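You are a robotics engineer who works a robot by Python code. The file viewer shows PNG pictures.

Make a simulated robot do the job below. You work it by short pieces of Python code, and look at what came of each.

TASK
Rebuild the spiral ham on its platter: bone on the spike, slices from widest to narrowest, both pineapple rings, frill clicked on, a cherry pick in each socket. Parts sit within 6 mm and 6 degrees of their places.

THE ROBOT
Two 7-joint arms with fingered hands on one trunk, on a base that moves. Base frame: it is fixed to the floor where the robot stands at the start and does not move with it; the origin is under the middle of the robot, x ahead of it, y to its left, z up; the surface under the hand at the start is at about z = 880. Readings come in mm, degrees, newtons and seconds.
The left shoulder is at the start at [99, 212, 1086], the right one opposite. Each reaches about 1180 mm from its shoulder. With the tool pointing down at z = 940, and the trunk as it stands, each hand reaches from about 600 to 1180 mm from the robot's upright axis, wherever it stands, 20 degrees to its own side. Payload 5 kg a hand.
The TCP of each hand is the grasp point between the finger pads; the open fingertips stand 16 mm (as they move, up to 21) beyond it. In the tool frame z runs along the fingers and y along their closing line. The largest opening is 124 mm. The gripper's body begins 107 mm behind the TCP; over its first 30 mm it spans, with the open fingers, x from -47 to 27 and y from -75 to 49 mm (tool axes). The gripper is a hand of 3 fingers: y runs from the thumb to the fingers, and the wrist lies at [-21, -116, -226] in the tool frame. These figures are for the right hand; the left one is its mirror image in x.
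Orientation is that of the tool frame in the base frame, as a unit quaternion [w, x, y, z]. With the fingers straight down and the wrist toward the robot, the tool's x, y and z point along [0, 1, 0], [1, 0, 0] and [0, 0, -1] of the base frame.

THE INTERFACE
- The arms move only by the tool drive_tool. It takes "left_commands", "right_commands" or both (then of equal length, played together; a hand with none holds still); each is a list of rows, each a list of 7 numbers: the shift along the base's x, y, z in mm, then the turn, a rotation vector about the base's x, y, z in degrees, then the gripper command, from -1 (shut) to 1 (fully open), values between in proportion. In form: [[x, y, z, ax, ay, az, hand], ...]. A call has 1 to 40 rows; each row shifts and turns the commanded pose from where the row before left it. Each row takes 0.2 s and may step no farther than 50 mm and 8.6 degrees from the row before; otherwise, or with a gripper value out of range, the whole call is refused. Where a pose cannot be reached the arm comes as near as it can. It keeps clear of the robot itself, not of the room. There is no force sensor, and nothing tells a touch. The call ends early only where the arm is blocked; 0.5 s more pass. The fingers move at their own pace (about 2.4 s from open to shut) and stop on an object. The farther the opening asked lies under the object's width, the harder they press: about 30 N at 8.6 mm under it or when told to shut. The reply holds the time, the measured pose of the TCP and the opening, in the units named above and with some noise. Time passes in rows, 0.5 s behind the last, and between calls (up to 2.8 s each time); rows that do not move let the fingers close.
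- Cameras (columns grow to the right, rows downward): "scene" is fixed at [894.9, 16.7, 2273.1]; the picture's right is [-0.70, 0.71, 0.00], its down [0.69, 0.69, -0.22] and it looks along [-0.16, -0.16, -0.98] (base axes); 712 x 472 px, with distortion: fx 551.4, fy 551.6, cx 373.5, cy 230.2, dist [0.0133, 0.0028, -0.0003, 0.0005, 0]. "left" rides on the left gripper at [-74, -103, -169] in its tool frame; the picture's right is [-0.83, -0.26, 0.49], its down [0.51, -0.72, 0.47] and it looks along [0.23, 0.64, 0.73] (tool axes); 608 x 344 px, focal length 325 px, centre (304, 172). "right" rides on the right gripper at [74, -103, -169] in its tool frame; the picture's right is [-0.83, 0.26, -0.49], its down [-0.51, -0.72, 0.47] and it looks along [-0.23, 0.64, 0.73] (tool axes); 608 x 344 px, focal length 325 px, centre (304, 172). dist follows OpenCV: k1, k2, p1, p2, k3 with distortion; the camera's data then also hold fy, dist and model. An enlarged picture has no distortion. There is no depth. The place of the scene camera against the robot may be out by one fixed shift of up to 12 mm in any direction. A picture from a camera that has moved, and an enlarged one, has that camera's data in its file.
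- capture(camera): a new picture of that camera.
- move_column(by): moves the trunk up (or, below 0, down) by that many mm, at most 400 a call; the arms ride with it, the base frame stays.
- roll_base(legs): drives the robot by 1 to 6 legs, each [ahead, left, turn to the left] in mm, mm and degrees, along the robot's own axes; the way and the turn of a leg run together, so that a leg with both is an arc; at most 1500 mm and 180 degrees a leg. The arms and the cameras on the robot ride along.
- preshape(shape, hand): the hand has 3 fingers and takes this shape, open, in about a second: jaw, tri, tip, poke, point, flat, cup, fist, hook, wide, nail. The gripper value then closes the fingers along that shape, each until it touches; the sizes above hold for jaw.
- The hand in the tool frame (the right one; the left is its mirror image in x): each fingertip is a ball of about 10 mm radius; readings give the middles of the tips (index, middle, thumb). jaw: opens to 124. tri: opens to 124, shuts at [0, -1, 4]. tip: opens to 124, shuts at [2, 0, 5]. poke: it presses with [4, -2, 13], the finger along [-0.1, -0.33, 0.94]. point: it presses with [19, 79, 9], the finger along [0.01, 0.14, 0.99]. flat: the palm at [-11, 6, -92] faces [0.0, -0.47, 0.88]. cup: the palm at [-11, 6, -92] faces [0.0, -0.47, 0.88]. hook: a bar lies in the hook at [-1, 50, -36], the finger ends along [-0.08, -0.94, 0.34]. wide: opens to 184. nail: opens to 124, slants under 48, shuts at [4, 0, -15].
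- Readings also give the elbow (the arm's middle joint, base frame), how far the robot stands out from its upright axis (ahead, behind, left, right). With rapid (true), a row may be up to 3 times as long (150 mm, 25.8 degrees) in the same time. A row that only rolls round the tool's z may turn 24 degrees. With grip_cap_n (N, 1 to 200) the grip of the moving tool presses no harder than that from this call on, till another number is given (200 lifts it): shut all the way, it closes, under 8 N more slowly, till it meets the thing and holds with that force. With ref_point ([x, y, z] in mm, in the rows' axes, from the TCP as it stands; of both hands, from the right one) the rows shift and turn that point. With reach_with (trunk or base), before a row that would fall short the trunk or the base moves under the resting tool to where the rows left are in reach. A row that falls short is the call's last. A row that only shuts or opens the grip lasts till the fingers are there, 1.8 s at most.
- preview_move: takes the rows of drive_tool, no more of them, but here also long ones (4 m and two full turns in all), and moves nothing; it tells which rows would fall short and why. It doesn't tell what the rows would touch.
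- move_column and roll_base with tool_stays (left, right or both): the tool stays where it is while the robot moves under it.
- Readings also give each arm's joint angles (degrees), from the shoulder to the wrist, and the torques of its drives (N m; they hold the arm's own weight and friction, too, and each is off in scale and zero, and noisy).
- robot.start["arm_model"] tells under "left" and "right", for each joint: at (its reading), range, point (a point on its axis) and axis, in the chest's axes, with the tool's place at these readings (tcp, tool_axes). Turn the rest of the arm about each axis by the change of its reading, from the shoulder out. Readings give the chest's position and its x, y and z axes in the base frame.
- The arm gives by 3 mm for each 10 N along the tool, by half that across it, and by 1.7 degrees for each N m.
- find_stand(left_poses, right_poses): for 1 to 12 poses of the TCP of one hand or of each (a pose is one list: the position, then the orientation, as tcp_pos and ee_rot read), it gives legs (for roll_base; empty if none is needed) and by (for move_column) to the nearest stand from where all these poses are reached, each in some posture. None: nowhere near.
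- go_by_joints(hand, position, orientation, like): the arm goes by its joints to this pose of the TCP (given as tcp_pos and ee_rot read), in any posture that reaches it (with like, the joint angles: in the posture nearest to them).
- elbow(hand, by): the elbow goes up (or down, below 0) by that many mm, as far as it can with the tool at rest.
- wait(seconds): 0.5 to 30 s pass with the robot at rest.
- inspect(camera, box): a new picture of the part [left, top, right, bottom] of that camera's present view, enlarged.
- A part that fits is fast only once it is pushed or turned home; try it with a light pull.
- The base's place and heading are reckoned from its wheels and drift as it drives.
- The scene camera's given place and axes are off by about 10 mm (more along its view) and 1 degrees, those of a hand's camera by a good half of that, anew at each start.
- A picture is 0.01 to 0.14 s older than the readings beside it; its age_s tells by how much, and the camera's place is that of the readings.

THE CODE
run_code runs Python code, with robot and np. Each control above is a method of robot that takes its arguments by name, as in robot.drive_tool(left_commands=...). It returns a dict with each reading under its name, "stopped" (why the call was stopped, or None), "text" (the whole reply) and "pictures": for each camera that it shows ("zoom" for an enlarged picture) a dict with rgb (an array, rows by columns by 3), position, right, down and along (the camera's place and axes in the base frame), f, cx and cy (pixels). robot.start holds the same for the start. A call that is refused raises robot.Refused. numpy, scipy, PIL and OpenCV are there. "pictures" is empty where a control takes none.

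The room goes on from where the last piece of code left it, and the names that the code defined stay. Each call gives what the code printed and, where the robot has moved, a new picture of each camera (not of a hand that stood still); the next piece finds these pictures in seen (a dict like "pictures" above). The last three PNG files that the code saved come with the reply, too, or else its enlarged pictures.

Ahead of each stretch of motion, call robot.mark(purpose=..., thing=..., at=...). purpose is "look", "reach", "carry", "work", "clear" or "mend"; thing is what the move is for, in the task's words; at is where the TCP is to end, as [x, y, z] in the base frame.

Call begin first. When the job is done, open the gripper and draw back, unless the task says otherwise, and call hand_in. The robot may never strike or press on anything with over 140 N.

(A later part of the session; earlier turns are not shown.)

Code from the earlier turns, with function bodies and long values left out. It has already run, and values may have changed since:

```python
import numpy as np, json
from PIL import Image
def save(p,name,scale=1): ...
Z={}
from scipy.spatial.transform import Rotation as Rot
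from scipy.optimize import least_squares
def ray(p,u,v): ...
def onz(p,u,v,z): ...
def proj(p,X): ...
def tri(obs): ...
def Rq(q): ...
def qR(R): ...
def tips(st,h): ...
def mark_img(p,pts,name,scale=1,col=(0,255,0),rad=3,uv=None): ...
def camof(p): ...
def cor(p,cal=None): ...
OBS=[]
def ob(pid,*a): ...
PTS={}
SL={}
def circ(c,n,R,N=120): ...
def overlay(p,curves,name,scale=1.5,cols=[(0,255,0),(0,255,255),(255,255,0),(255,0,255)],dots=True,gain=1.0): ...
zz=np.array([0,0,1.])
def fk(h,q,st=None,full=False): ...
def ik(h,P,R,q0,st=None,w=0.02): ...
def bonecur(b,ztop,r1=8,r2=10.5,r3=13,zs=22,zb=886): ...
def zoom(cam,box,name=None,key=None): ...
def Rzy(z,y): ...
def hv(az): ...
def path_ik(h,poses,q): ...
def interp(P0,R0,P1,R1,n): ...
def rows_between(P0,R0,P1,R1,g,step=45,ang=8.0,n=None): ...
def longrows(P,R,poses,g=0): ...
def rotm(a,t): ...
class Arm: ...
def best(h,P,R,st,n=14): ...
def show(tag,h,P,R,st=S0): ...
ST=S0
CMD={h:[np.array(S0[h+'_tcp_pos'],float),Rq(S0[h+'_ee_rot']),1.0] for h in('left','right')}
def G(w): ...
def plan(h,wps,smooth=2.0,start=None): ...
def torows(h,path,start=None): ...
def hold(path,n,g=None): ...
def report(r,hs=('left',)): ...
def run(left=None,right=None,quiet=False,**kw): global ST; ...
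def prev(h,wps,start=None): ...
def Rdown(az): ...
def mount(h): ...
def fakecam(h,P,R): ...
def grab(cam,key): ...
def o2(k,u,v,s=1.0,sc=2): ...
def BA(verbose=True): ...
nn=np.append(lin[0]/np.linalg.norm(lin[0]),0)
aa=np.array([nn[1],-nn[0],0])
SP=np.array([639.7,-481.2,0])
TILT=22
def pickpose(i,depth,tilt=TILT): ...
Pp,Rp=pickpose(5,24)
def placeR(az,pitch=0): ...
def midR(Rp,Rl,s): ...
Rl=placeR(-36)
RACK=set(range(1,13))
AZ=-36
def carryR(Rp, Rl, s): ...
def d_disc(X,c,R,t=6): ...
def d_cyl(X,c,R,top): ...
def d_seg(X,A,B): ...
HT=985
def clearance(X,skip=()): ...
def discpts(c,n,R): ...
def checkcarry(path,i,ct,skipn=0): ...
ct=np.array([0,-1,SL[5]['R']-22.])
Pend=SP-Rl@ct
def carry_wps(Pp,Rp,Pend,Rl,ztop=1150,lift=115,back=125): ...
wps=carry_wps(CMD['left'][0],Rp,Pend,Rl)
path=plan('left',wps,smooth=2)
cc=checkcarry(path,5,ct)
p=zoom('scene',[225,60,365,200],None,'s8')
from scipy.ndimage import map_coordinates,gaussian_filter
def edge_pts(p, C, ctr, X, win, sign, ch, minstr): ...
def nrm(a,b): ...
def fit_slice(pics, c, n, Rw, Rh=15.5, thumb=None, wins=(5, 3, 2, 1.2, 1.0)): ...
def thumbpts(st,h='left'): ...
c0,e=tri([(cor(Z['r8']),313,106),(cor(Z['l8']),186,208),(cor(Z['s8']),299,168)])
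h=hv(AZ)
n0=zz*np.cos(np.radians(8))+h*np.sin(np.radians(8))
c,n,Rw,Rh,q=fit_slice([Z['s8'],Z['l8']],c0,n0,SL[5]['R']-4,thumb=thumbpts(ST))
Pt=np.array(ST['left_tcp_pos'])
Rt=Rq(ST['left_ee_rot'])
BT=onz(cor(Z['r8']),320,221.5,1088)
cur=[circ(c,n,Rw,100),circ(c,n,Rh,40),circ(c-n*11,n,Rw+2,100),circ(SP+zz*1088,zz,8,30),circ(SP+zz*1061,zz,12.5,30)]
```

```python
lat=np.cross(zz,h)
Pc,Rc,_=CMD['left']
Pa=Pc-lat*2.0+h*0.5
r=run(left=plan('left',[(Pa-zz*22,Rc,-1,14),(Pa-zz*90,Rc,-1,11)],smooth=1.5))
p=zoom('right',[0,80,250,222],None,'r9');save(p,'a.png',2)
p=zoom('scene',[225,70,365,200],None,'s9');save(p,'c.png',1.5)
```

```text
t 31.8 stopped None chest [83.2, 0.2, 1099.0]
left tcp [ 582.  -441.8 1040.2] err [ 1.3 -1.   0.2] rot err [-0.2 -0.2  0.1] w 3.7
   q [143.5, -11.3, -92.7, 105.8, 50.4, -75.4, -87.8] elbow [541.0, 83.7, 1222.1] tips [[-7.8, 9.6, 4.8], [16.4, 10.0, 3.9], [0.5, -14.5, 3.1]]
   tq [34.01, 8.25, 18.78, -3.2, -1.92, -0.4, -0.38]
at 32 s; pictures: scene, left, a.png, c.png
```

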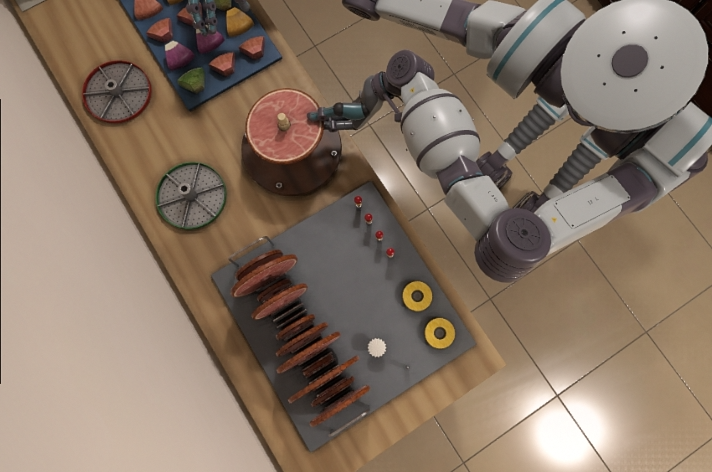

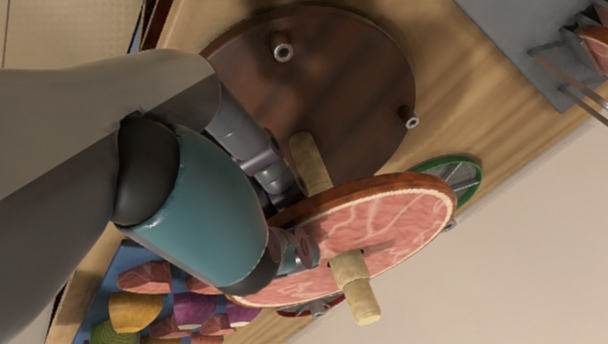

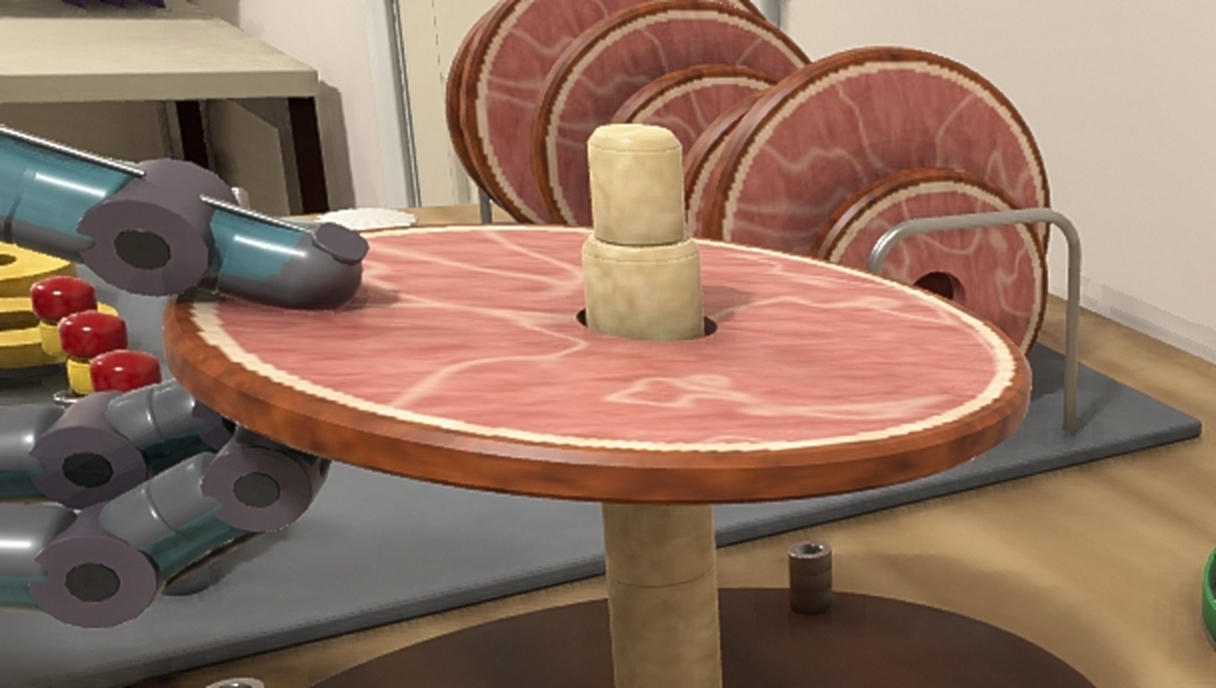

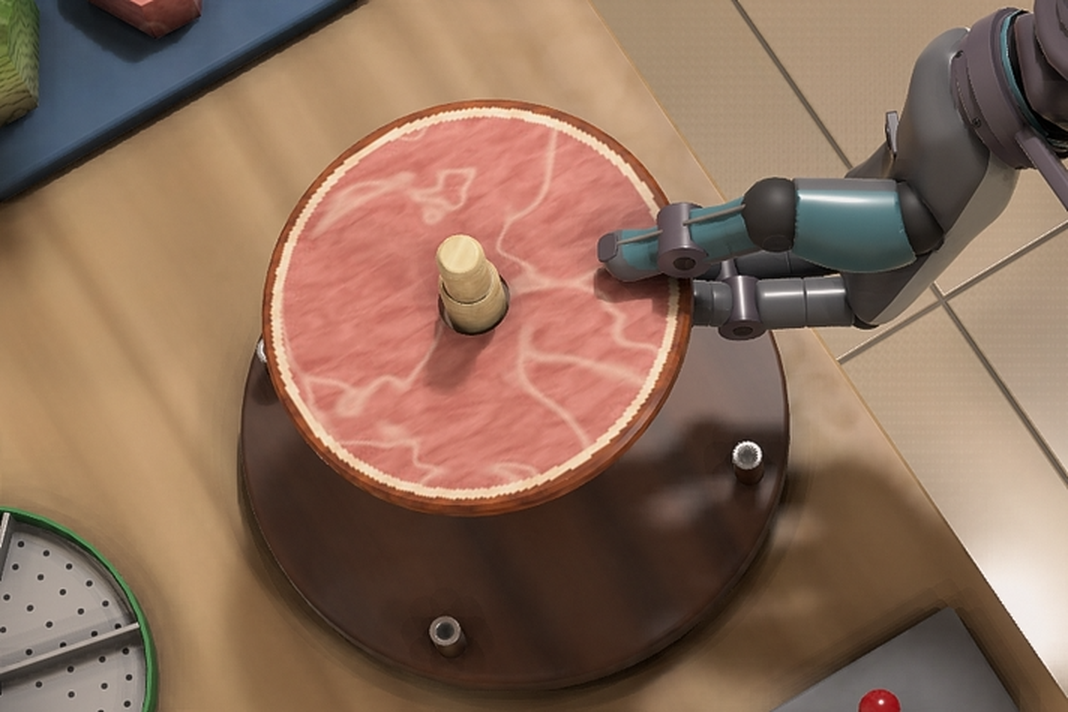

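```python
Pt=np.array(ST['left_tcp_pos']);Rt=Rq(ST['left_ee_rot'])
def onplane(p,u,v,X0,n):
    o,d=ray(cor(p),u,v);return o+d*((X0-o)@n)/(d@n)
for nm,uv,x in(('DIP',(256,487),28),('DIP low',(256,530),28),('PIP',(92,581),29),('PIP low',(92,627),29),('iPIP',(87,467),4),('thumb IP',(141,249),13),('thumb IP low',(141,295),13),('thumb end',(368,250),0)):
    X=onplane(Z['r9'],uv[0]/2,uv[1]/2,Pt+Rt[:,0]*x,Rt[:,0]);print(nm,Rt.T@(X-Pt))
print('socket C in tool',Rt.T@(PTS['sC']-Pt))
c,n,Rw,Rh,q=fit_slice([Z['s9']],c-zz*91-lat*2,n,89.4,thumb=thumbpts(ST));print(c,Rw,q,np.degrees(np.arcsin(n@h)))
ob('bt',('s9',(460+.5)/1.5-.5,(253+.5)/1.5-.5,1.5),o2('r9',633,132,1.5))
print(tri([(cor(Z[o[0]]),o[2],o[3]) for o in OBS if o[1]=='bt']))
```

```text
DIP [28.  28.2 -9.2]
DIP low [ 28.   38.5 -10.5]
PIP [ 29.   47.6 -39.9]
PIP low [ 29.   58.6 -41.5]
iPIP [  4.  31. -44.]
thumb IP [ 13.  -21.6 -25.4]
thumb IP low [ 13.  -11.5 -26.8]
thumb end [ -0.  -18.   12.7]
socket C in tool [-45.4 117.2 -36.9]
[ 639.3 -482.7 1038.7] 89.35025981035277 (0.02, 196, 206) 6.160577013318949
(array([ 638.2, -481.4, 1087.9]), [0.6, 0.6])
at 32 s; pictures: none, as the robot has not moved
```

```python
def pitched(P,R,deg,piv=(0,11,4.5)):
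    piv=np.array(piv);ax=np.cross(zz,hv(AZ));R2=Rot.from_rotvec(ax*np.radians(deg)).as_matrix()@R
    return P+R@piv-R2@piv,R2
Pl=np.array([Pa[0]+0.3,Pa[1]+0.7,965]);P2,R2=pitched(Pl,Rc,9);P2=P2-h*2
print(R2[:,2])
path=plan('left',[(Pl+zz*12,Rc,-1,16),(Pl,Rc,-1,7)],smooth=1.5)
path+=plan('left',[(P2,R2,G(24),5,2.5)],smooth=1,start=path[-1])
r=run(left=path)
p=zoom('right',[0,140,250,290],None,'r10');save(p,'a.png',2)
```

```text
[ 0.8 -0.6 -0.2]
t 34.9 stopped None chest [83.1, 0.4, 1098.3]
left tcp [ 581.  -440.1  965.3] err [ 0.2 -0.1 -0.3] rot err [-0.1  0.2  0.1] w 27.4
   q [129.7, -11.9, -88.7, 103.2, 50.1, -82.1, -97.6] elbow [558.7, 75.6, 1115.4] tips [[-8.9, 25.3, 4.6], [14.8, 23.8, 4.4], [0.1, -24.9, 3.6]]
   tq [36.4, 2.21, 19.6, 0.9, -1.19, -0.12, -0.17]
at 35 s; pictures: scene, left, a.png
```

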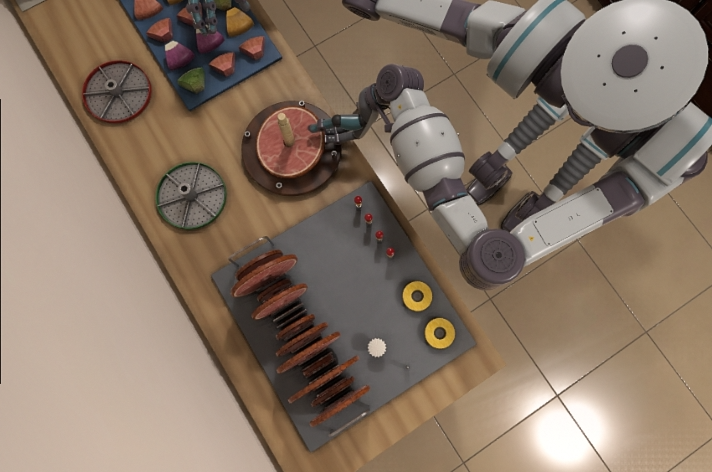

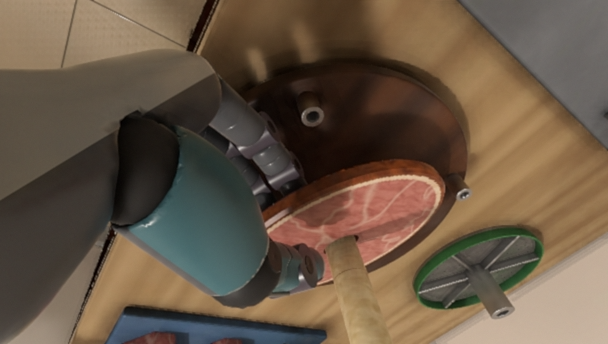

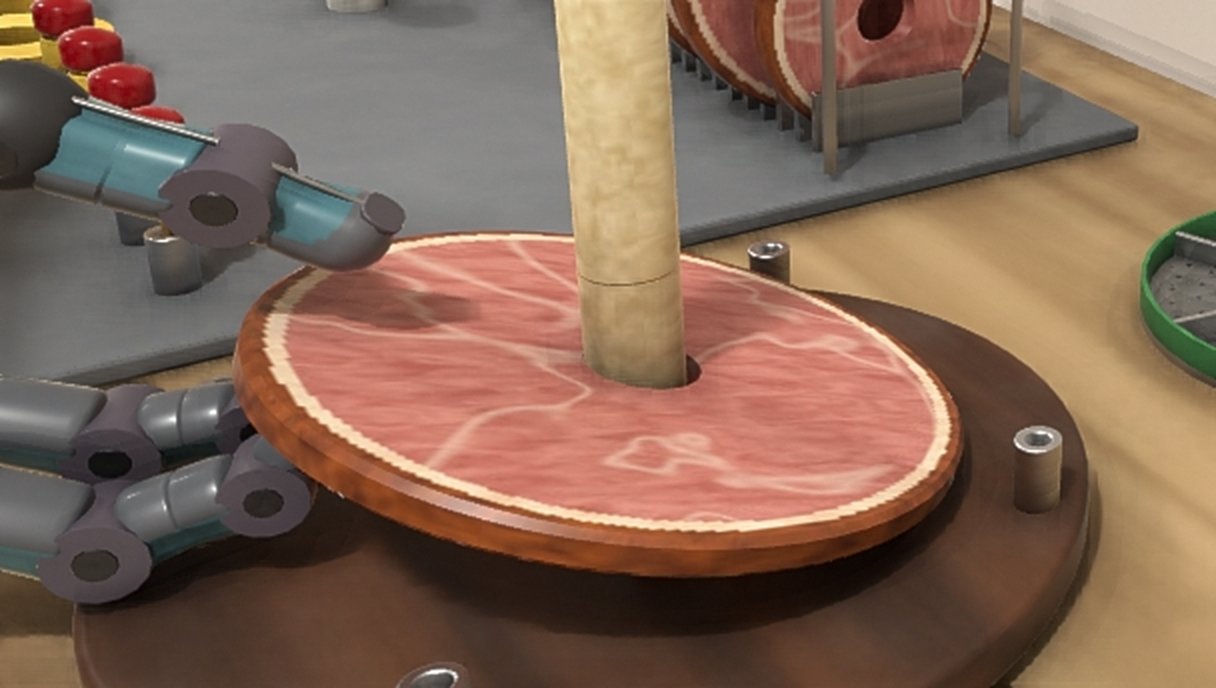

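```python
Pt=np.array(ST['left_tcp_pos']);Rt=Rq(ST['left_ee_rot'])
for nm,uv,x in(('DIP',(262,503),28),('PIP',(96,565),28),('iPIP',(111,464),4)):
    X=onplane(Z['r10'],uv[0]/2,uv[1]/2,Pt+Rt[:,0]*x,Rt[:,0]);print(nm,Rt.T@(X-Pt),X)
P3,R3=pitched(P2,R2,8);P3=P3-h*30-zz*6
P4=P3-h*25
robot.mark(purpose='clear',thing='widest slice',at=list(map(float,P4)))
r=run(left=plan('left',[(P3,R3,G(24),8,3),(P4,R3,G(24),12)],smooth=1))
p=zoom('right',[0,140,250,290],None,'r11');save(p,'a.png',2)
print('handle',tri([(cor(Z['r1_s']),(590+.5)/2,(226+.5)/2),(cor(Z['s_g']),524,279)]),[onplane(Z['r1_s'],u/2,v/2,PTS['hR1'],nn) for u,v in((620,222),(800,206))])
```

```text
DIP [28.  39.8 -7.9] [ 553.1 -454.6  927.4]
PIP [ 28.   56.4 -39.8] [ 525.4 -434.6  916. ]
iPIP [  4.   42.9 -42.3] [ 539.3 -415.   929.7]
t 36.7 stopped None chest [83.2, 0.1, 1097.7]
left tcp [ 536.8 -408.7  959.7] err [-0.9 -0.1 -0.1] rot err [ 0.  -0.1 -0.1] w 23.3
   q [132.6, -10.9, -87.8, 107.8, 60.4, -84.9, -95.4] elbow [558.3, 87.2, 1137.2] tips [[-8.9, 20.4, 5.5], [16.8, 21.7, 5.2], [-0.7, -23.5, 4.3]]
   tq [34.62, 4.47, 18.76, -0.2, -0.6, -0.2, -0.22]
handle (array([ 862.1, -330.1,  999.7]), [3.5, 3.5]) [array([ 875.1, -331.7,  999.8]), array([ 926.8, -344.2,  999.8])]
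at 37 s; pictures: scene, left, a.png
```

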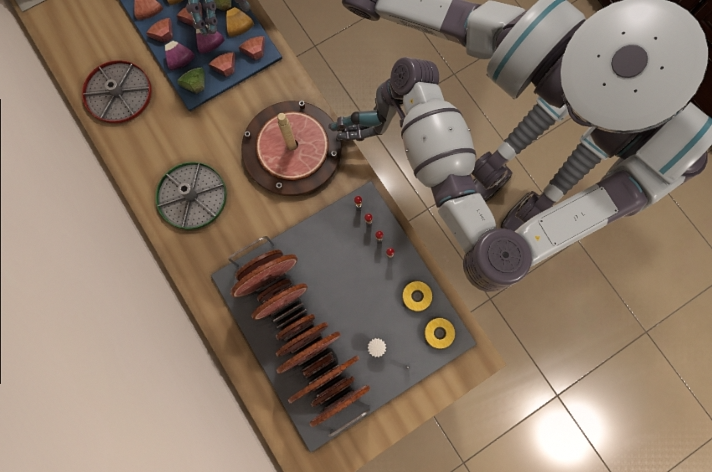

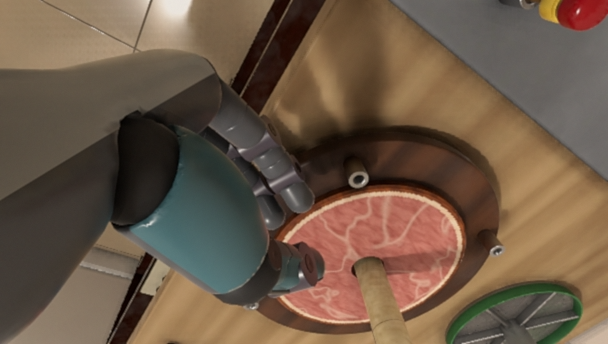

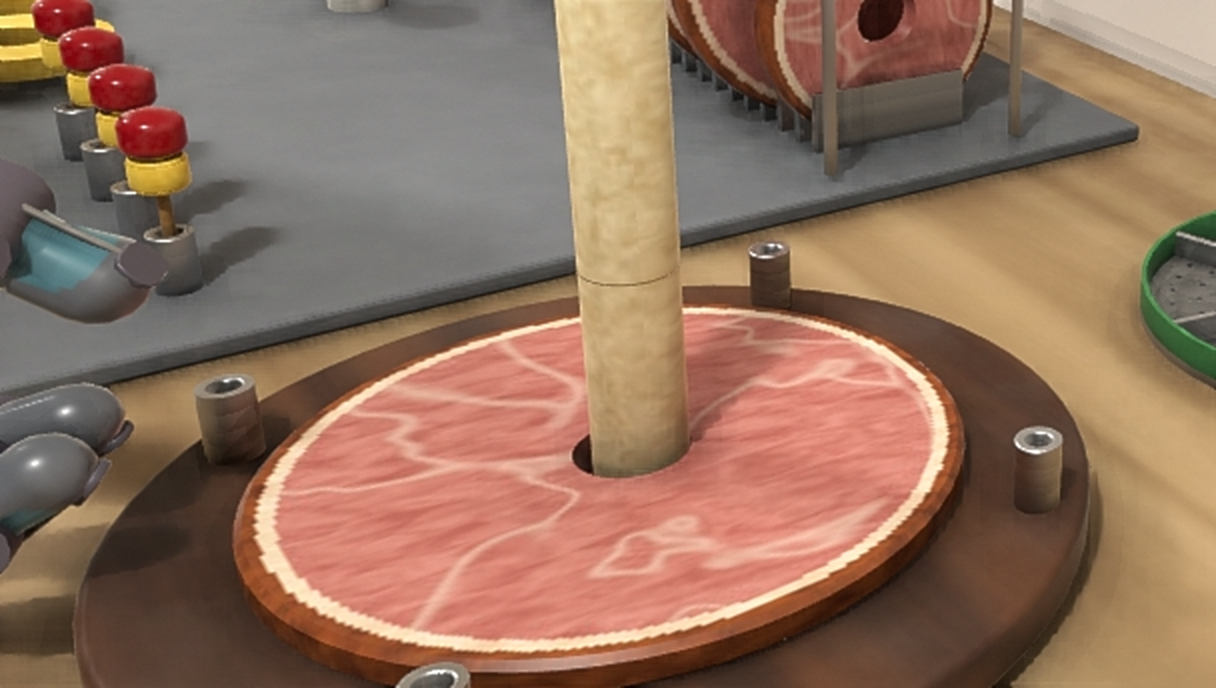

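```python
HT=1000;STACK=[5];TH=11.5;ZP=902.3
def handsph(w,mir=1):
    S=[]
    for x,k in((-8.5,.75),(16,1)):
        tip=np.array([x,10+w/2,4.5]);dip=np.array([x,26+w*.5,-9]);pip=np.array([x,(47+.33*w)*k+(1-k)*10,-40]);mcp=np.array([x,36,-95])
        S+=[(*tip,10.5),(*(tip+[0,6,7]),4),(*dip,11.5),(*((dip+pip)/2),11),(*pip,12),(*((pip+mcp)/2),13),(*mcp,16)]
    S+=[(0,-11-w/2,3,10.5),(0,-19-w/2,8,4),(0,-16-.45*w,-11,11),(0,-21-.4*w,-25,13),(0,-32-.3*w,-42,14),(0,-44-.2*w,-60,18),(0,-50,-92,30),(10,-5,-130,50),(10,-50,-165,50),(21,-116,-226,62),(-74,-103,-169,30)]
    S=np.array(S);S[:,0]*=mir;return S
def checkhand(path,skip=(),mir=1,lim=15):
    worst={}
    for k,(P,R,g) in enumerate(path):
        for s in handsph((g+1)*62,mir):
            X=(P+R@s[:3])[None];d=clearance(X,skip)
            for j,i in enumerate(STACK): d['stack']=min(d.get('stack',1e9),d_cyl(X,SP,SL[i]['R']+3,ZP+TH*(j+1))[0])
            d['platter']=d_cyl(X,SP,130,ZP)[0];d['table']=X[0,2]-890 if X[0]@aa>560 else 99
            for nm in('sA','sB','sC','sD'): d[nm]=d_cyl(X,PTS[nm],7.5,924)[0]
            for a,v in d.items():
                if v-s[3]<worst.get(a,(1e9,))[0]:worst[a]=(round(float(v-s[3]),1),k)
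    return {a:v for a,v in worst.items() if v[0]<lim}
def reach_path(i,d,w=26,side=0,tilt=TILT):
    Pp,Rp=pickpose(i,d,tilt);Pp=Pp+nn*side+[1.0,0,-1.0]
    P0_,R0_,_=CMD['left'];Ppre=Pp-Rp[:,2]*(d+32)
    top=max([SL[j]['c'][2]+SL[j]['R'] for j in RACK])
    Pa_=P0_+zz*max(25,1010-P0_[2])-hv(AZ)*6
    Pb_=Ppre-aa*45;Pb_[2]=max(Ppre[2]+15,top+25)
    Pm=Pa_+(Pb_-Pa_)*.4;Pm[2]=max(Pb_[2],Pa_[2]+10);Pm=Pm-aa*15
    wps=[(Pa_,R0_,G(w),30),(Pm,midR(R0_,Rp,.42),G(w),44,7.8),(Pb_,midR(R0_,Rp,.96),G(w),44,7.8),(Ppre,Rp,G(w),26),(Pp,Rp,G(w),15)]
    return plan('left',wps,smooth=2),Pp,Rp,wps
def do_reach(i,d,name,minclear=2,**kw):
    path,Pp,Rp,wps=reach_path(i,d,**kw)
    cc=checkhand(path,skip=());print('rows',len(path),'clear',cc);pv=prev('left',wps);print(pv)
    assert pv.startswith('every') and min([v[0] for v in cc.values()]+[99])>minclear
    robot.mark(purpose='reach',thing=name,at=list(map(float,Pp)))
    side=kw.get('side',0);Pq=Pp-nn*side
    path=path+[(Pp,Rp,path[-1][2])]+[(Pp-nn*side/2,Rp,-1),(Pq,Rp,-1)]
    r=run(left=path);return Pq,Rp
p=zoom('scene',[215,235,400,440],None,'s12');overlay(p,[np.vstack([circ(SL[i]['c']+nn*d,nn,SL[i]['R']-1,60) for d in(-5.5,5.5)]) for i in RACK],'a.png',1.7)
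path,Pp,Rp,wps=reach_path(10,24);print(len(path),checkhand(path),prev('left',wps))
c,n,Rw,Rh,q=fit_slice([zoom('scene',[230,90,355,205],None,'tmp'),Z['r11']],SP+zz*913.5,zz,89.4);print(c,n*57.3,Rw,q)
```

```text
24 {'sl8': (12.4, 23), 'sl10': (6.3, 23)} every row is in reach
[ 636.7 -480.   912.7] [-0.2  0.1 57.3] 89.18061494197185 (0.29, 383, 388)
at 37 s; pictures: scene, a.png
```

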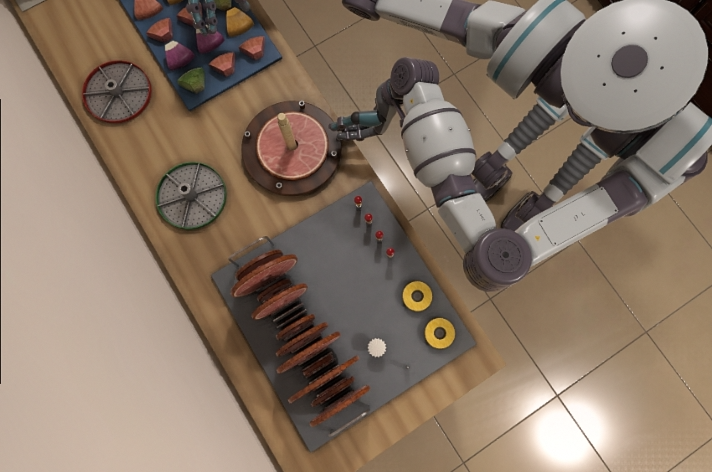

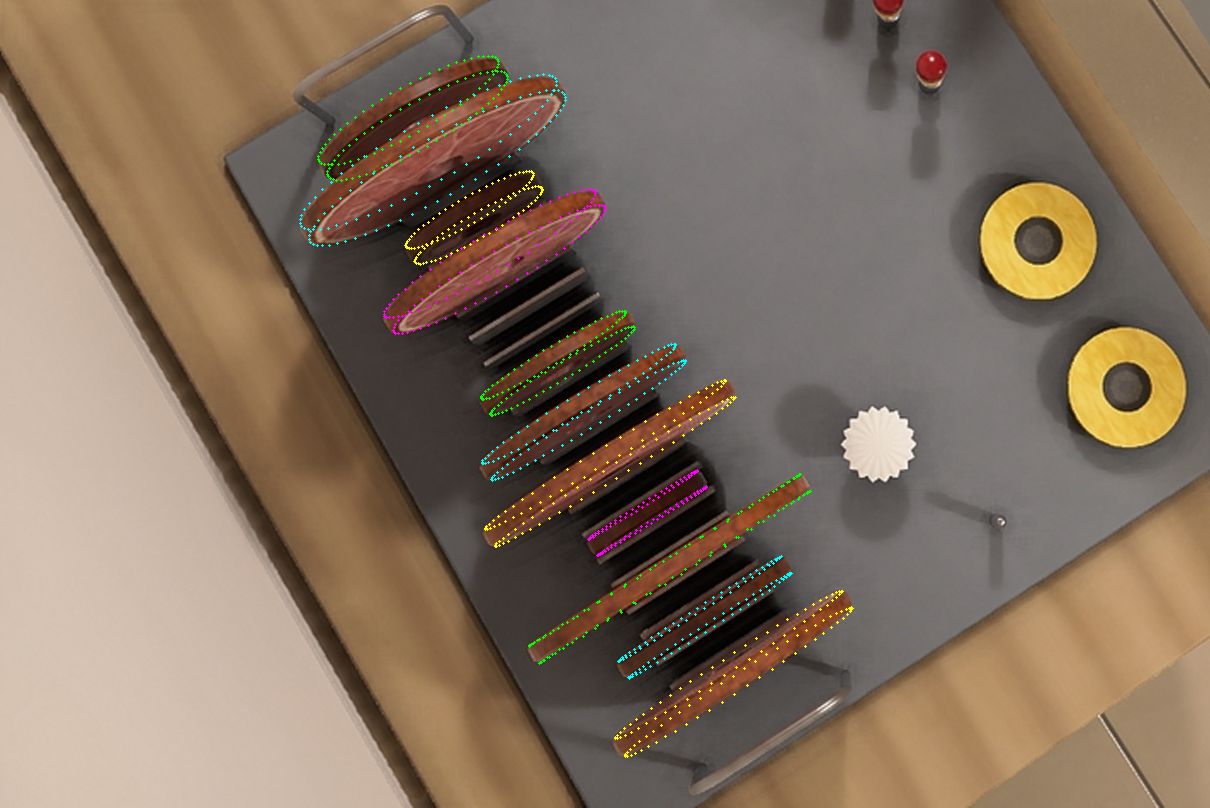

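```python
TH=11.0
def do_carry(i,d,name,corr=(0,0),zh=1118,**kw):
    Pp,Rp,_=CMD['left'];Rl=placeR(AZ)
    ct=np.array([0,-1,SL[i]['R']-d+1.5]);Pend=SP-Rl@ct+hv(AZ)*corr[0]+np.cross(zz,hv(AZ))*corr[1];Pend[2]=zh
    wps=carry_wps(Pp,Rp,Pend,Rl,**{'ztop':1138,**kw});path=plan('left',wps,smooth=2)
    cc=checkcarry(path,i,ct);ch=checkhand(path[3:],skip=(i,));pv=prev('left',wps);print('rows',len(path),cc,ch,pv)
    assert pv.startswith('every') and min([v[0] for v in cc.values()]+[99])>12 and min([v[0] for v in ch.values()]+[99])>4
    robot.mark(purpose='carry',thing=name+' onto the bone',at=list(map(float,[Pend[0],Pend[1],ZP+TH*len(STACK)+55])))
    r=run(left=path);RACK.discard(i)
def measure(i,d,droop=6):
    global MEAS
    h=hv(AZ);lat=np.cross(zz,h)
    pr=zoom('right',[20,30,230,150],None,'rm');pl=zoom('left',[230,130,608,344],None,'lm');ps=zoom('scene',[225,60,365,200],None,'sm')
    Pt=np.array(ST['left_tcp_pos']);Rt=Rq(ST['left_ee_rot']);L=SL[i]['R']-d+1.5
    c0=Pt+Rt@np.array([0,-6+L*np.sin(np.radians(droop)),L]);n0=zz*np.cos(np.radians(droop))+h*np.sin(np.radians(droop))+lat*.03
    c,n,Rw,Rh,q=fit_slice([ps,pl],c0,n0,SL[i]['R']-4.6,15.6,thumb=thumbpts(ST))
    mid=c-n*5.5;off=mid-SP
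    print('fit',c,'Rw %.1f (exp %.1f) Rh %.1f'%(Rw,SL[i]['R']-4.6,Rh),q,'droop %.1f roll %.1f'%(np.degrees(np.arcsin(n@h)),np.degrees(np.arcsin(n@lat))),'in tool',Rt.T@(c-Pt),'off along %.1f across %.1f'%(off@h,off@lat))
    cur=[circ(c,n,Rw,100),circ(c,n,Rh,40),circ(SP+zz*1088,zz,8,30),circ(SP+zz*1061,zz,12.5,30)]
    a=overlay(pr,cur,None,1.4);b=overlay(pl,cur,None,1.4);Image.fromarray(np.vstack([a,b])).save('a.png');overlay(ps,cur,'b.png',1.0)
    MEAS=dict(c=c,n=n,along=off@h,across=off@lat)
do_reach(10,24,'second slice')
assert 1.5<ST['left_gripper_width']<9
do_carry(10,24,'second slice',corr=(0,-1.5))
measure(10,24)
```

```text
rows 24 clear {'sl8': (12.4, 23), 'sl10': (6.3, 23)}
every row is in reach
t 43.4 stopped None chest [83.3, 0.2, 1098.4]
left tcp [ 959.4    3.  1041.5] err [-0.7 -2.   1.3] rot err [0.3 0.  0.1] w 6.4
   q [127.7, 19.3, -67.1, 55.8, 105.1, -78.0, -74.3] elbow [562.2, 338.2, 1109.9] tips [[-7.9, 11.1, 4.3], [15.0, 12.8, 4.8], [0.1, -13.1, 3.0]]
   tq [52.46, 1.67, 15.7, 5.05, 1.36, 0.74, -0.14]
rows 33 {'sl8': (24, 10), 'sl9': (24, 4), 'sl11': (21, 0), 'bone': (24, 32)} {} every row is in reach
t 50.5 stopped None chest [82.6, 0.6, 1096.8]
left tcp [ 584.8 -444.2 1117. ] err [ 0.6 -1.5 -1. ] rot err [ 0.   0.1 -0.1] w 5.4
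   q [147.3, -10.3, -85.7, 102.6, 57.4, -77.2, -94.6] elbow [530.9, 91.8, 1253.6] tips [[-6.9, 12.1, 3.4], [15.2, 12.6, 4.4], [-0.7, -13.3, 4.4]]
   tq [35.83, 10.11, 19.47, -4.85, -1.66, -0.08, -0.24]
fit [ 637.  -483.7 1112.9] Rw 85.6 (exp 85.4) Rh 15.7 (0.27, 304, 331) droop 7.8 roll 3.0 in tool [ 1.2  4.  65.5] off along -1.5 across -3.9
at 50 s; pictures: scene, left, a.png, b.png
```

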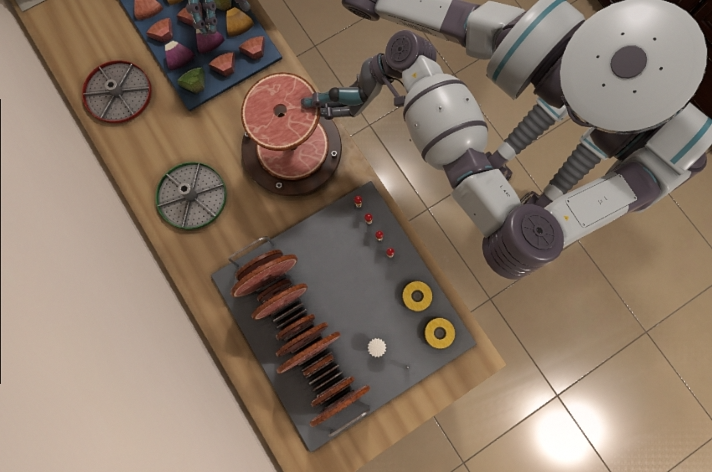

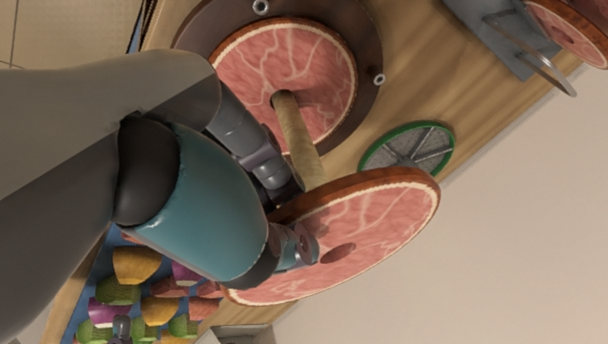

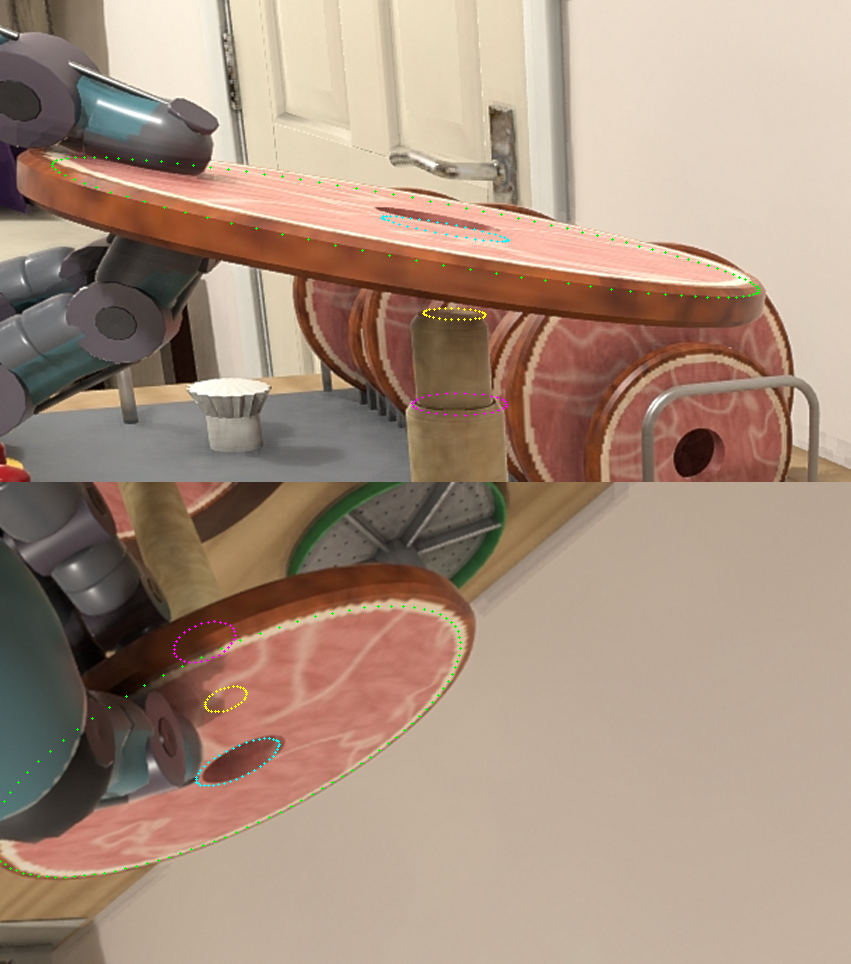

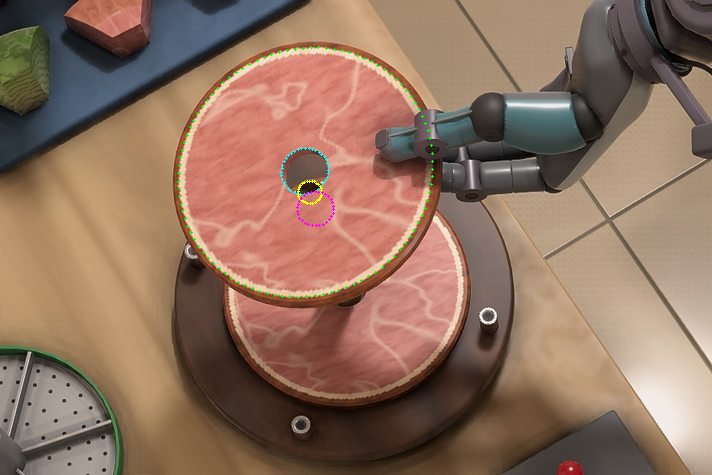

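```python
def place_paths(i,z0,dn,da,dc,wo=22,p1=9,p2=8,out=30):
    h=hv(AZ);lat=np.cross(zz,h);Pc,Rc,_=CMD['left']
    Pa=Pc+h*da+lat*dc;Pl=np.array([Pa[0],Pa[1],z0])
    w=[(Pa-zz*5,Rc,-1,4)]
    if z0<1030: w+=[(np.array([Pa[0],Pa[1],1052]),Rc,-1,12),(Pl+zz*10,Rc,-1,18),(Pl,Rc,-1,8)]
    else: w+=[(Pl,Rc,-1,10)]
    A=plan('left',w,smooth=1.3)
    P2,R2=pitched(Pl,Rc,p1);P2=P2-h*2
    A+=plan('left',[(P2,R2,G(wo),5,3)],smooth=1,start=A[-1])
    P3,R3=pitched(P2,R2,p2);P3=P3-h*out-zz*dn;P4=P3-h*22
    B=plan('left',[(P3,R3,G(wo),8,3),(P4,R3,G(wo),12)],smooth=1,start=A[-1])
    return A,B
def mincl(path): return min([v[0] for v in checkhand(path).values()]+[99])
def do_place(i,name,bias=(1.5,0),go=True,**kw):
    da=bias[0]-MEAS['along'];dc=bias[1]-MEAS['across']
    z0=ZP+TH*len(STACK)+30
    def wide(path): return [(P,R,G(4) if g==-1 else g+G(66)) for P,R,g in path]
    while True:
        A,B=place_paths(i,z0,0,da,dc,**kw)
        if min([v[0] for a,v in checkhand(wide(A[-7:])).items() if a!='bone']+[99])>=3 or z0>1100:break
        z0+=2
    dn=24
    while dn>0:
        A,B=place_paths(i,z0,dn,da,dc,**kw)
        if min([v[0] for a,v in checkhand(wide(B)).items() if a!='bone']+[99])>=2.5:break
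        dn-=3
    A,B=place_paths(i,z0,dn,da,dc,**kw);cc=checkhand(wide(A+B))
    print('corr %.1f %.1f'%(da,dc),'z0',z0,'dn',dn,'rows',len(A),len(B),cc)
    if not go: return
    assert cc.get('bone',(9,))[0]>1 and max(abs(da),abs(dc))<9
    run(left=A)
    Z['rel']=zoom('right',[0,60,250,290])
    robot.mark(purpose='clear',thing=name,at=list(map(float,B[-1][0])))
    run(left=B,quiet=True);STACK.append(i)
    zt=ZP+TH*len(STACK)
    pr=zoom('right',[0,60,250,290],None,'rs');ps=zoom('scene',[230,85,355,205],None,'ss')
    c,n,Rw,Rh,q=fit_slice([ps,pr],SP+zz*zt-hv(AZ)*2,zz,SL[i]['R']-4.6)
    print('placed',i,'off',c-SP-zz*zt,'tilt',np.degrees(n[:2]),'Rw %.1f'%Rw,q)
    a=overlay(Z['rel'],[],None,1.4);b=overlay(pr,[circ(c,n,Rw,60)],None,1.4);Image.fromarray(np.vstack([a,b])).save('a.png')
do_place(10,'second slice')
```

```text
corr 3.0 3.9 z0 979.3 dn 24 rows 17 8 {'stack': (3.3, 13), 'platter': (6.2, 22), 'table': (12.7, 24), 'sC': (13.5, 21)}
t 54.3 stopped None chest [82.5, 0.2, 1098.8]
left tcp [ 589.  -443.2  980.1] err [ 0.3 -2.1  0.2] rot err [-0.1  0.1  0.2] w 25.6
   q [132.9, -11.7, -89.4, 102.2, 52.6, -80.0, -97.2] elbow [558.6, 77.4, 1142.1] tips [[-8.1, 25.8, 4.6], [15.1, 23.3, 5.2], [-0.1, -22.3, 3.7]]
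   tq [35.34, 4.92, 18.98, 0.45, -0.91, -0.02, -0.2]
placed 10 off [-3.   1.4 -0.5] tilt [-0.2  0.1] Rw 85.3 (0.32, 376, 399)
at 56 s; pictures: scene, left, a.png
```

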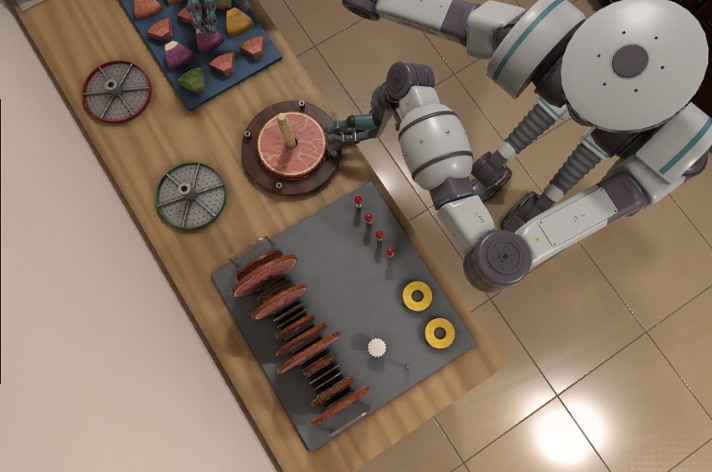

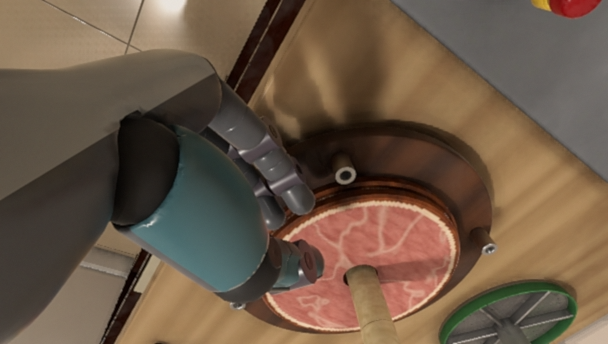

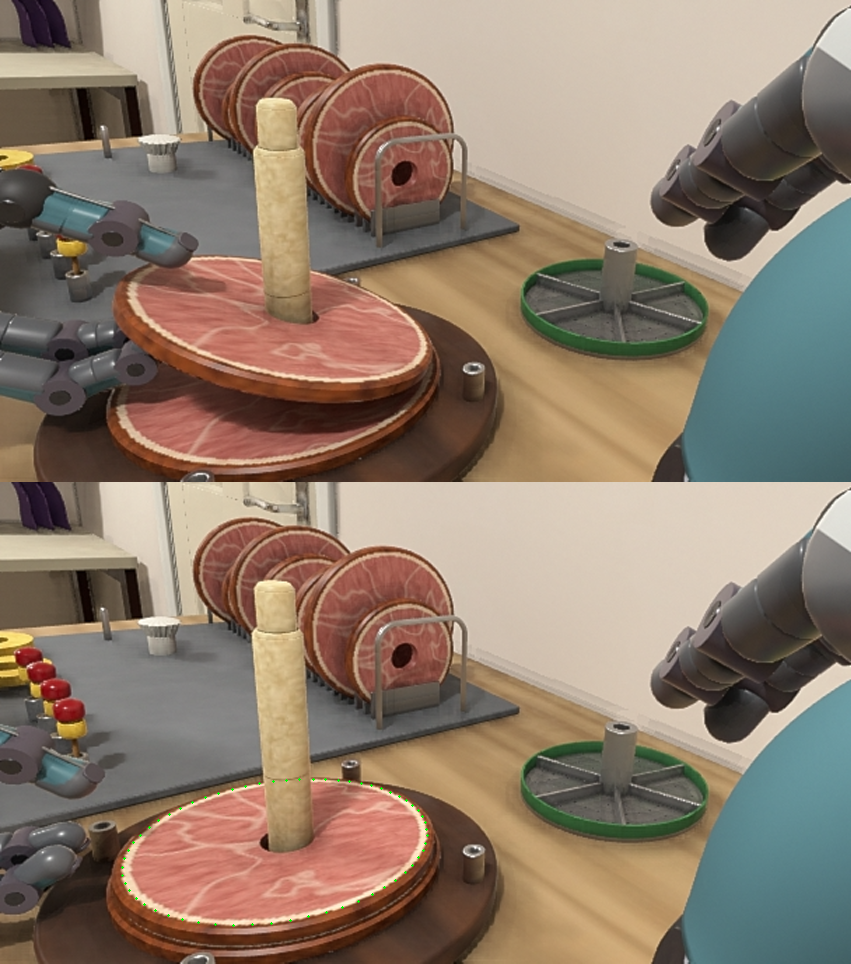

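```python
do_reach(2,24,'third slice')
assert 1.5<ST['left_gripper_width']<9
do_carry(2,24,'third slice',corr=(2,0))
measure(2,24)
```

```text
rows 24 clear {'sl1': (5.8, 23), 'sl2': (6.3, 23)}
every row is in reach
t 63.0 stopped None chest [82.7, 0.2, 1098.3]
left tcp [ 896.4 -263.5 1030.8] err [-0.4 -1.7 -1.7] rot err [0.3 0.2 0.1] w 4.0
   q [131.8, 0.9, -76.6, 53.7, 104.0, -66.0, -59.5] elbow [577.4, 181.8, 1141.9] tips [[-6.5, 13.2, 5.2], [16.6, 12.8, 4.7], [1.1, -12.4, 2.8]]
   tq [52.73, 1.55, 17.0, 2.26, 1.04, 1.16, -0.03]
rows 31 {'sl1': (24, 5), 'sl3': (21, 0), 'bone': (24, 30)} {} every row is in reach
t 69.5 stopped None chest [83.2, -0.1, 1098.1]
left tcp [ 591.9 -444.5 1117.5] err [ 1.9  0.6 -0.5] rot err [-0.1 -0.2 -0. ] w 4.8
   q [151.6, -10.0, -89.4, 102.2, 59.8, -72.4, -92.3] elbow [519.9, 93.7, 1285.0] tips [[-5.3, 12.2, 4.6], [16.3, 13.5, 4.1], [1.4, -12.5, 3.1]]
   tq [34.87, 13.58, 19.18, -4.96, -1.7, -0.22, -0.35]
fit [ 638.5 -481.3 1118.3] Rw 82.8 (exp 81.4) Rh 17.0 (0.27, 232, 267) droop 3.6 roll 0.2 in tool [ 2.4 -0.6 59.3] off along -1.2 across -0.8
at 70 s; pictures: scene, left, a.png, b.png
```

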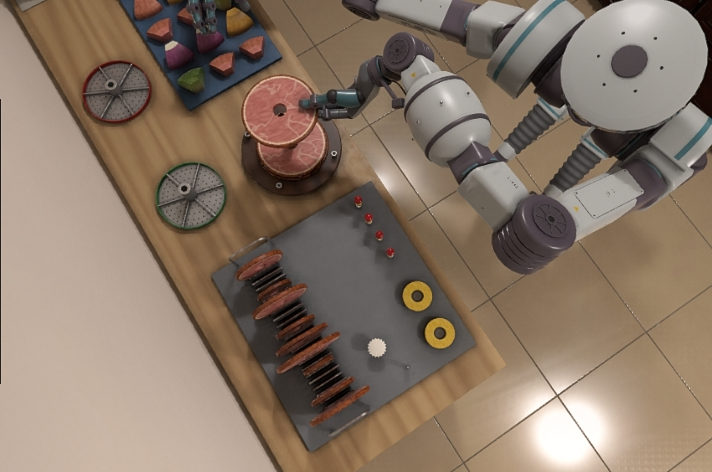

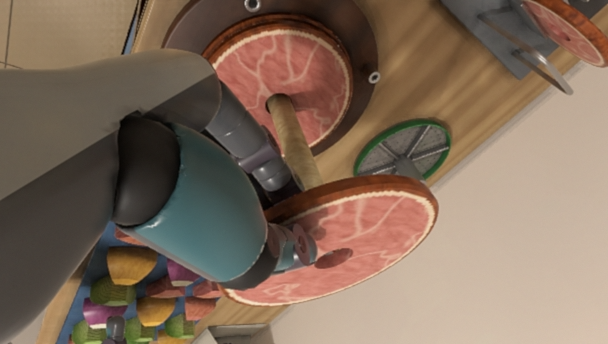

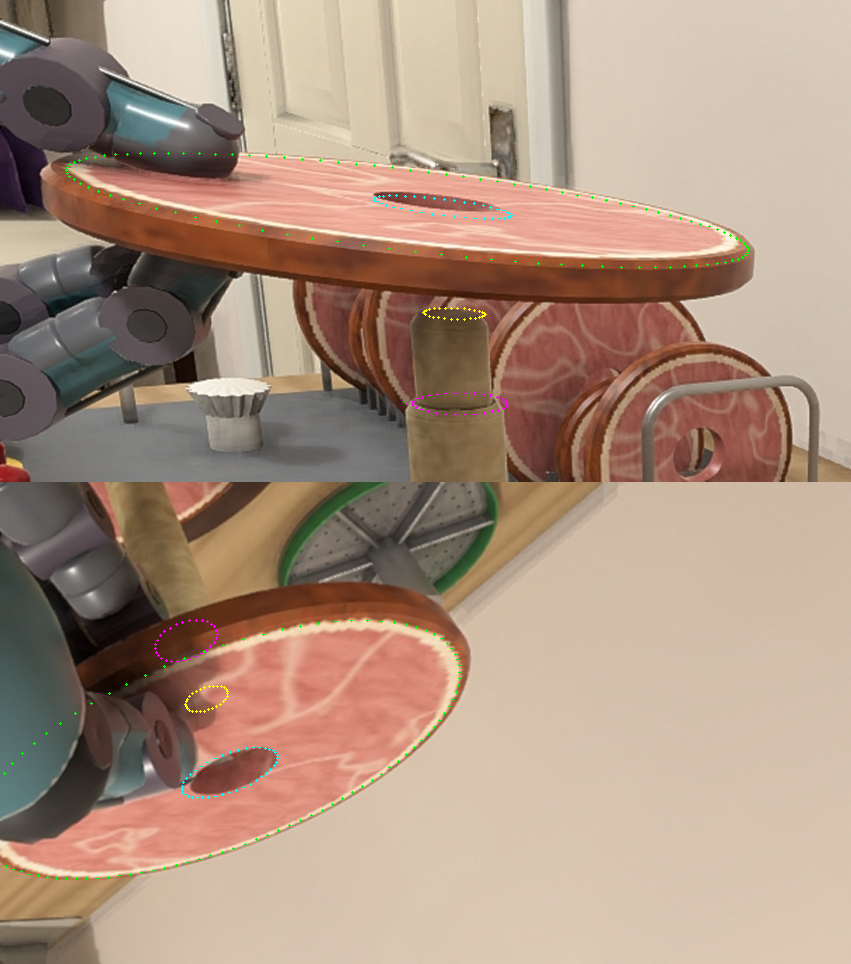

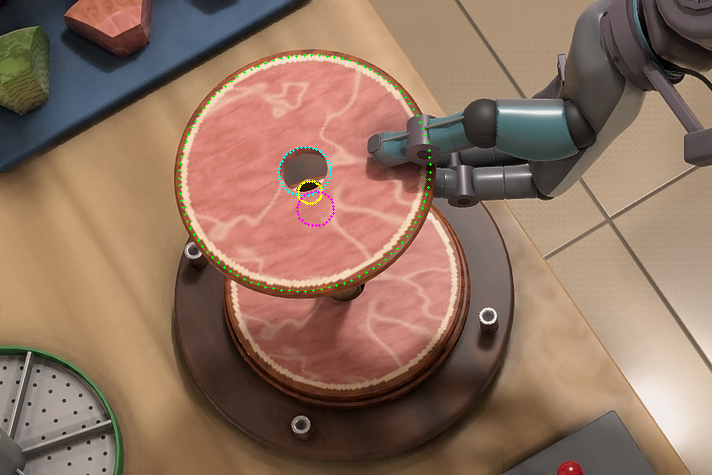

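```python
def fit_slice(pics,c,n,Rw,Rh=15.6,thumb=None,wins=(5,3,2,1.2,1.0),pw=12):
    x=np.array([*c,n[0]/n[2],n[1]/n[2],Rw,Rh]);x0=x.copy()
    Cs=[cor(p) for p in pics];chs=[gaussian_filter(p['rgb'][...,1].astype(float),.8) for p in pics]
    for wmm in wins:
        D=[]
        for p,C,ch in zip(pics,Cs,chs):
            sc=C['f']/((x[:3]-C['position'])@C['along'])
            for j,sg,N,ms in((5,-1,160,14),(6,1,60,6)):
                X=circ(x[:3],nrm(*x[3:5]),x[j],N)
                E_,Nn,ok=edge_pts(p,C,x[:3],X,max(4,wmm*sc),sg,ch,ms)
                if thumb is not None:
                    tv=thumb-C['position'];dirs=X-C['position'];dirs/=np.linalg.norm(dirs,axis=1)[:,None]
                    for t in tv: ok&=np.linalg.norm(np.cross(dirs,t),axis=1)>15
                D.append((C,j,N,E_,Nn,ok,sc))
        def res(x): return np.concatenate([((proj(C,circ(x[:3],nrm(*x[3:5]),x[j],N))-E_)*Nn).sum(1)[ok]/sc for C,j,N,E_,Nn,ok,sc in D])
        def f(x): return np.concatenate([res(x),np.tile(x[5:]-x0[5:],pw)])
        s=least_squares(f,x,loss='cauchy',f_scale=max(.35,wmm/5),x_scale=[1,1,1,.01,.01,1,1]);x=s.x
    r=np.abs(res(x))
    return x[:3],nrm(*x[3:5]),x[5],x[6],(round(float(np.median(r)),2),int((r<.7).sum()),len(r))
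def measure(i,d):
    global MEAS
    h=hv(AZ);lat=np.cross(zz,h)
    pr=zoom('right',[20,30,230,150],None,'rm');pl=zoom('left',[230,130,608,344],None,'lm');ps=zoom('scene',[225,60,365,200],None,'sm')
    Pt=np.array(ST['left_tcp_pos']);Rt=Rq(ST['left_ee_rot']);L=SL[i]['R']-d;best=None
    for droop in(0,4,8,13):
      for dl in(-2,2):
        c0=Pt+Rt@np.array([1,-6+L*np.sin(np.radians(droop)),L+dl]);n0=zz*np.cos(np.radians(droop))+h*np.sin(np.radians(droop))+lat*.02
        F=fit_slice([ps,pl],c0,n0,SL[i]['R']-4.6,15.6,thumb=thumbpts(ST))
        if best is None or F[4][1]>best[4][1]:best=F
    c,n,Rw,Rh,q=best
    mid=c-n*5.5;off=mid-SP
    print('fit',c,'Rw %.1f (exp %.1f) Rh %.1f'%(Rw,SL[i]['R']-4.6,Rh),q,'droop %.1f roll %.1f'%(np.degrees(np.arcsin(n@h)),np.degrees(np.arcsin(n@lat))),'in tool',Rt.T@(c-Pt),'off along %.1f across %.1f'%(off@h,off@lat))
    cur=[circ(c,n,Rw,100),circ(c,n,Rh,40),circ(SP+zz*1088,zz,8,30),circ(SP+zz*1061,zz,12.5,30)]
    a=overlay(pr,cur,None,1.4);b=overlay(pl,cur,None,1.4);Image.fromarray(np.vstack([a,b])).save('a.png');overlay(ps,cur,'b.png',1.0)
    MEAS=dict(c=c,n=n,along=off@h,across=off@lat)
measure(2,24)
```

```text
fit [ 637.7 -483.2 1118. ] Rw 81.5 (exp 81.4) Rh 15.7 (0.31, 286, 310) droop 3.1 roll -0.3 in tool [ 4.4 -0.3 59.8] off along -0.7 across -2.8
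at 70 s; pictures: a.png, b.png
```

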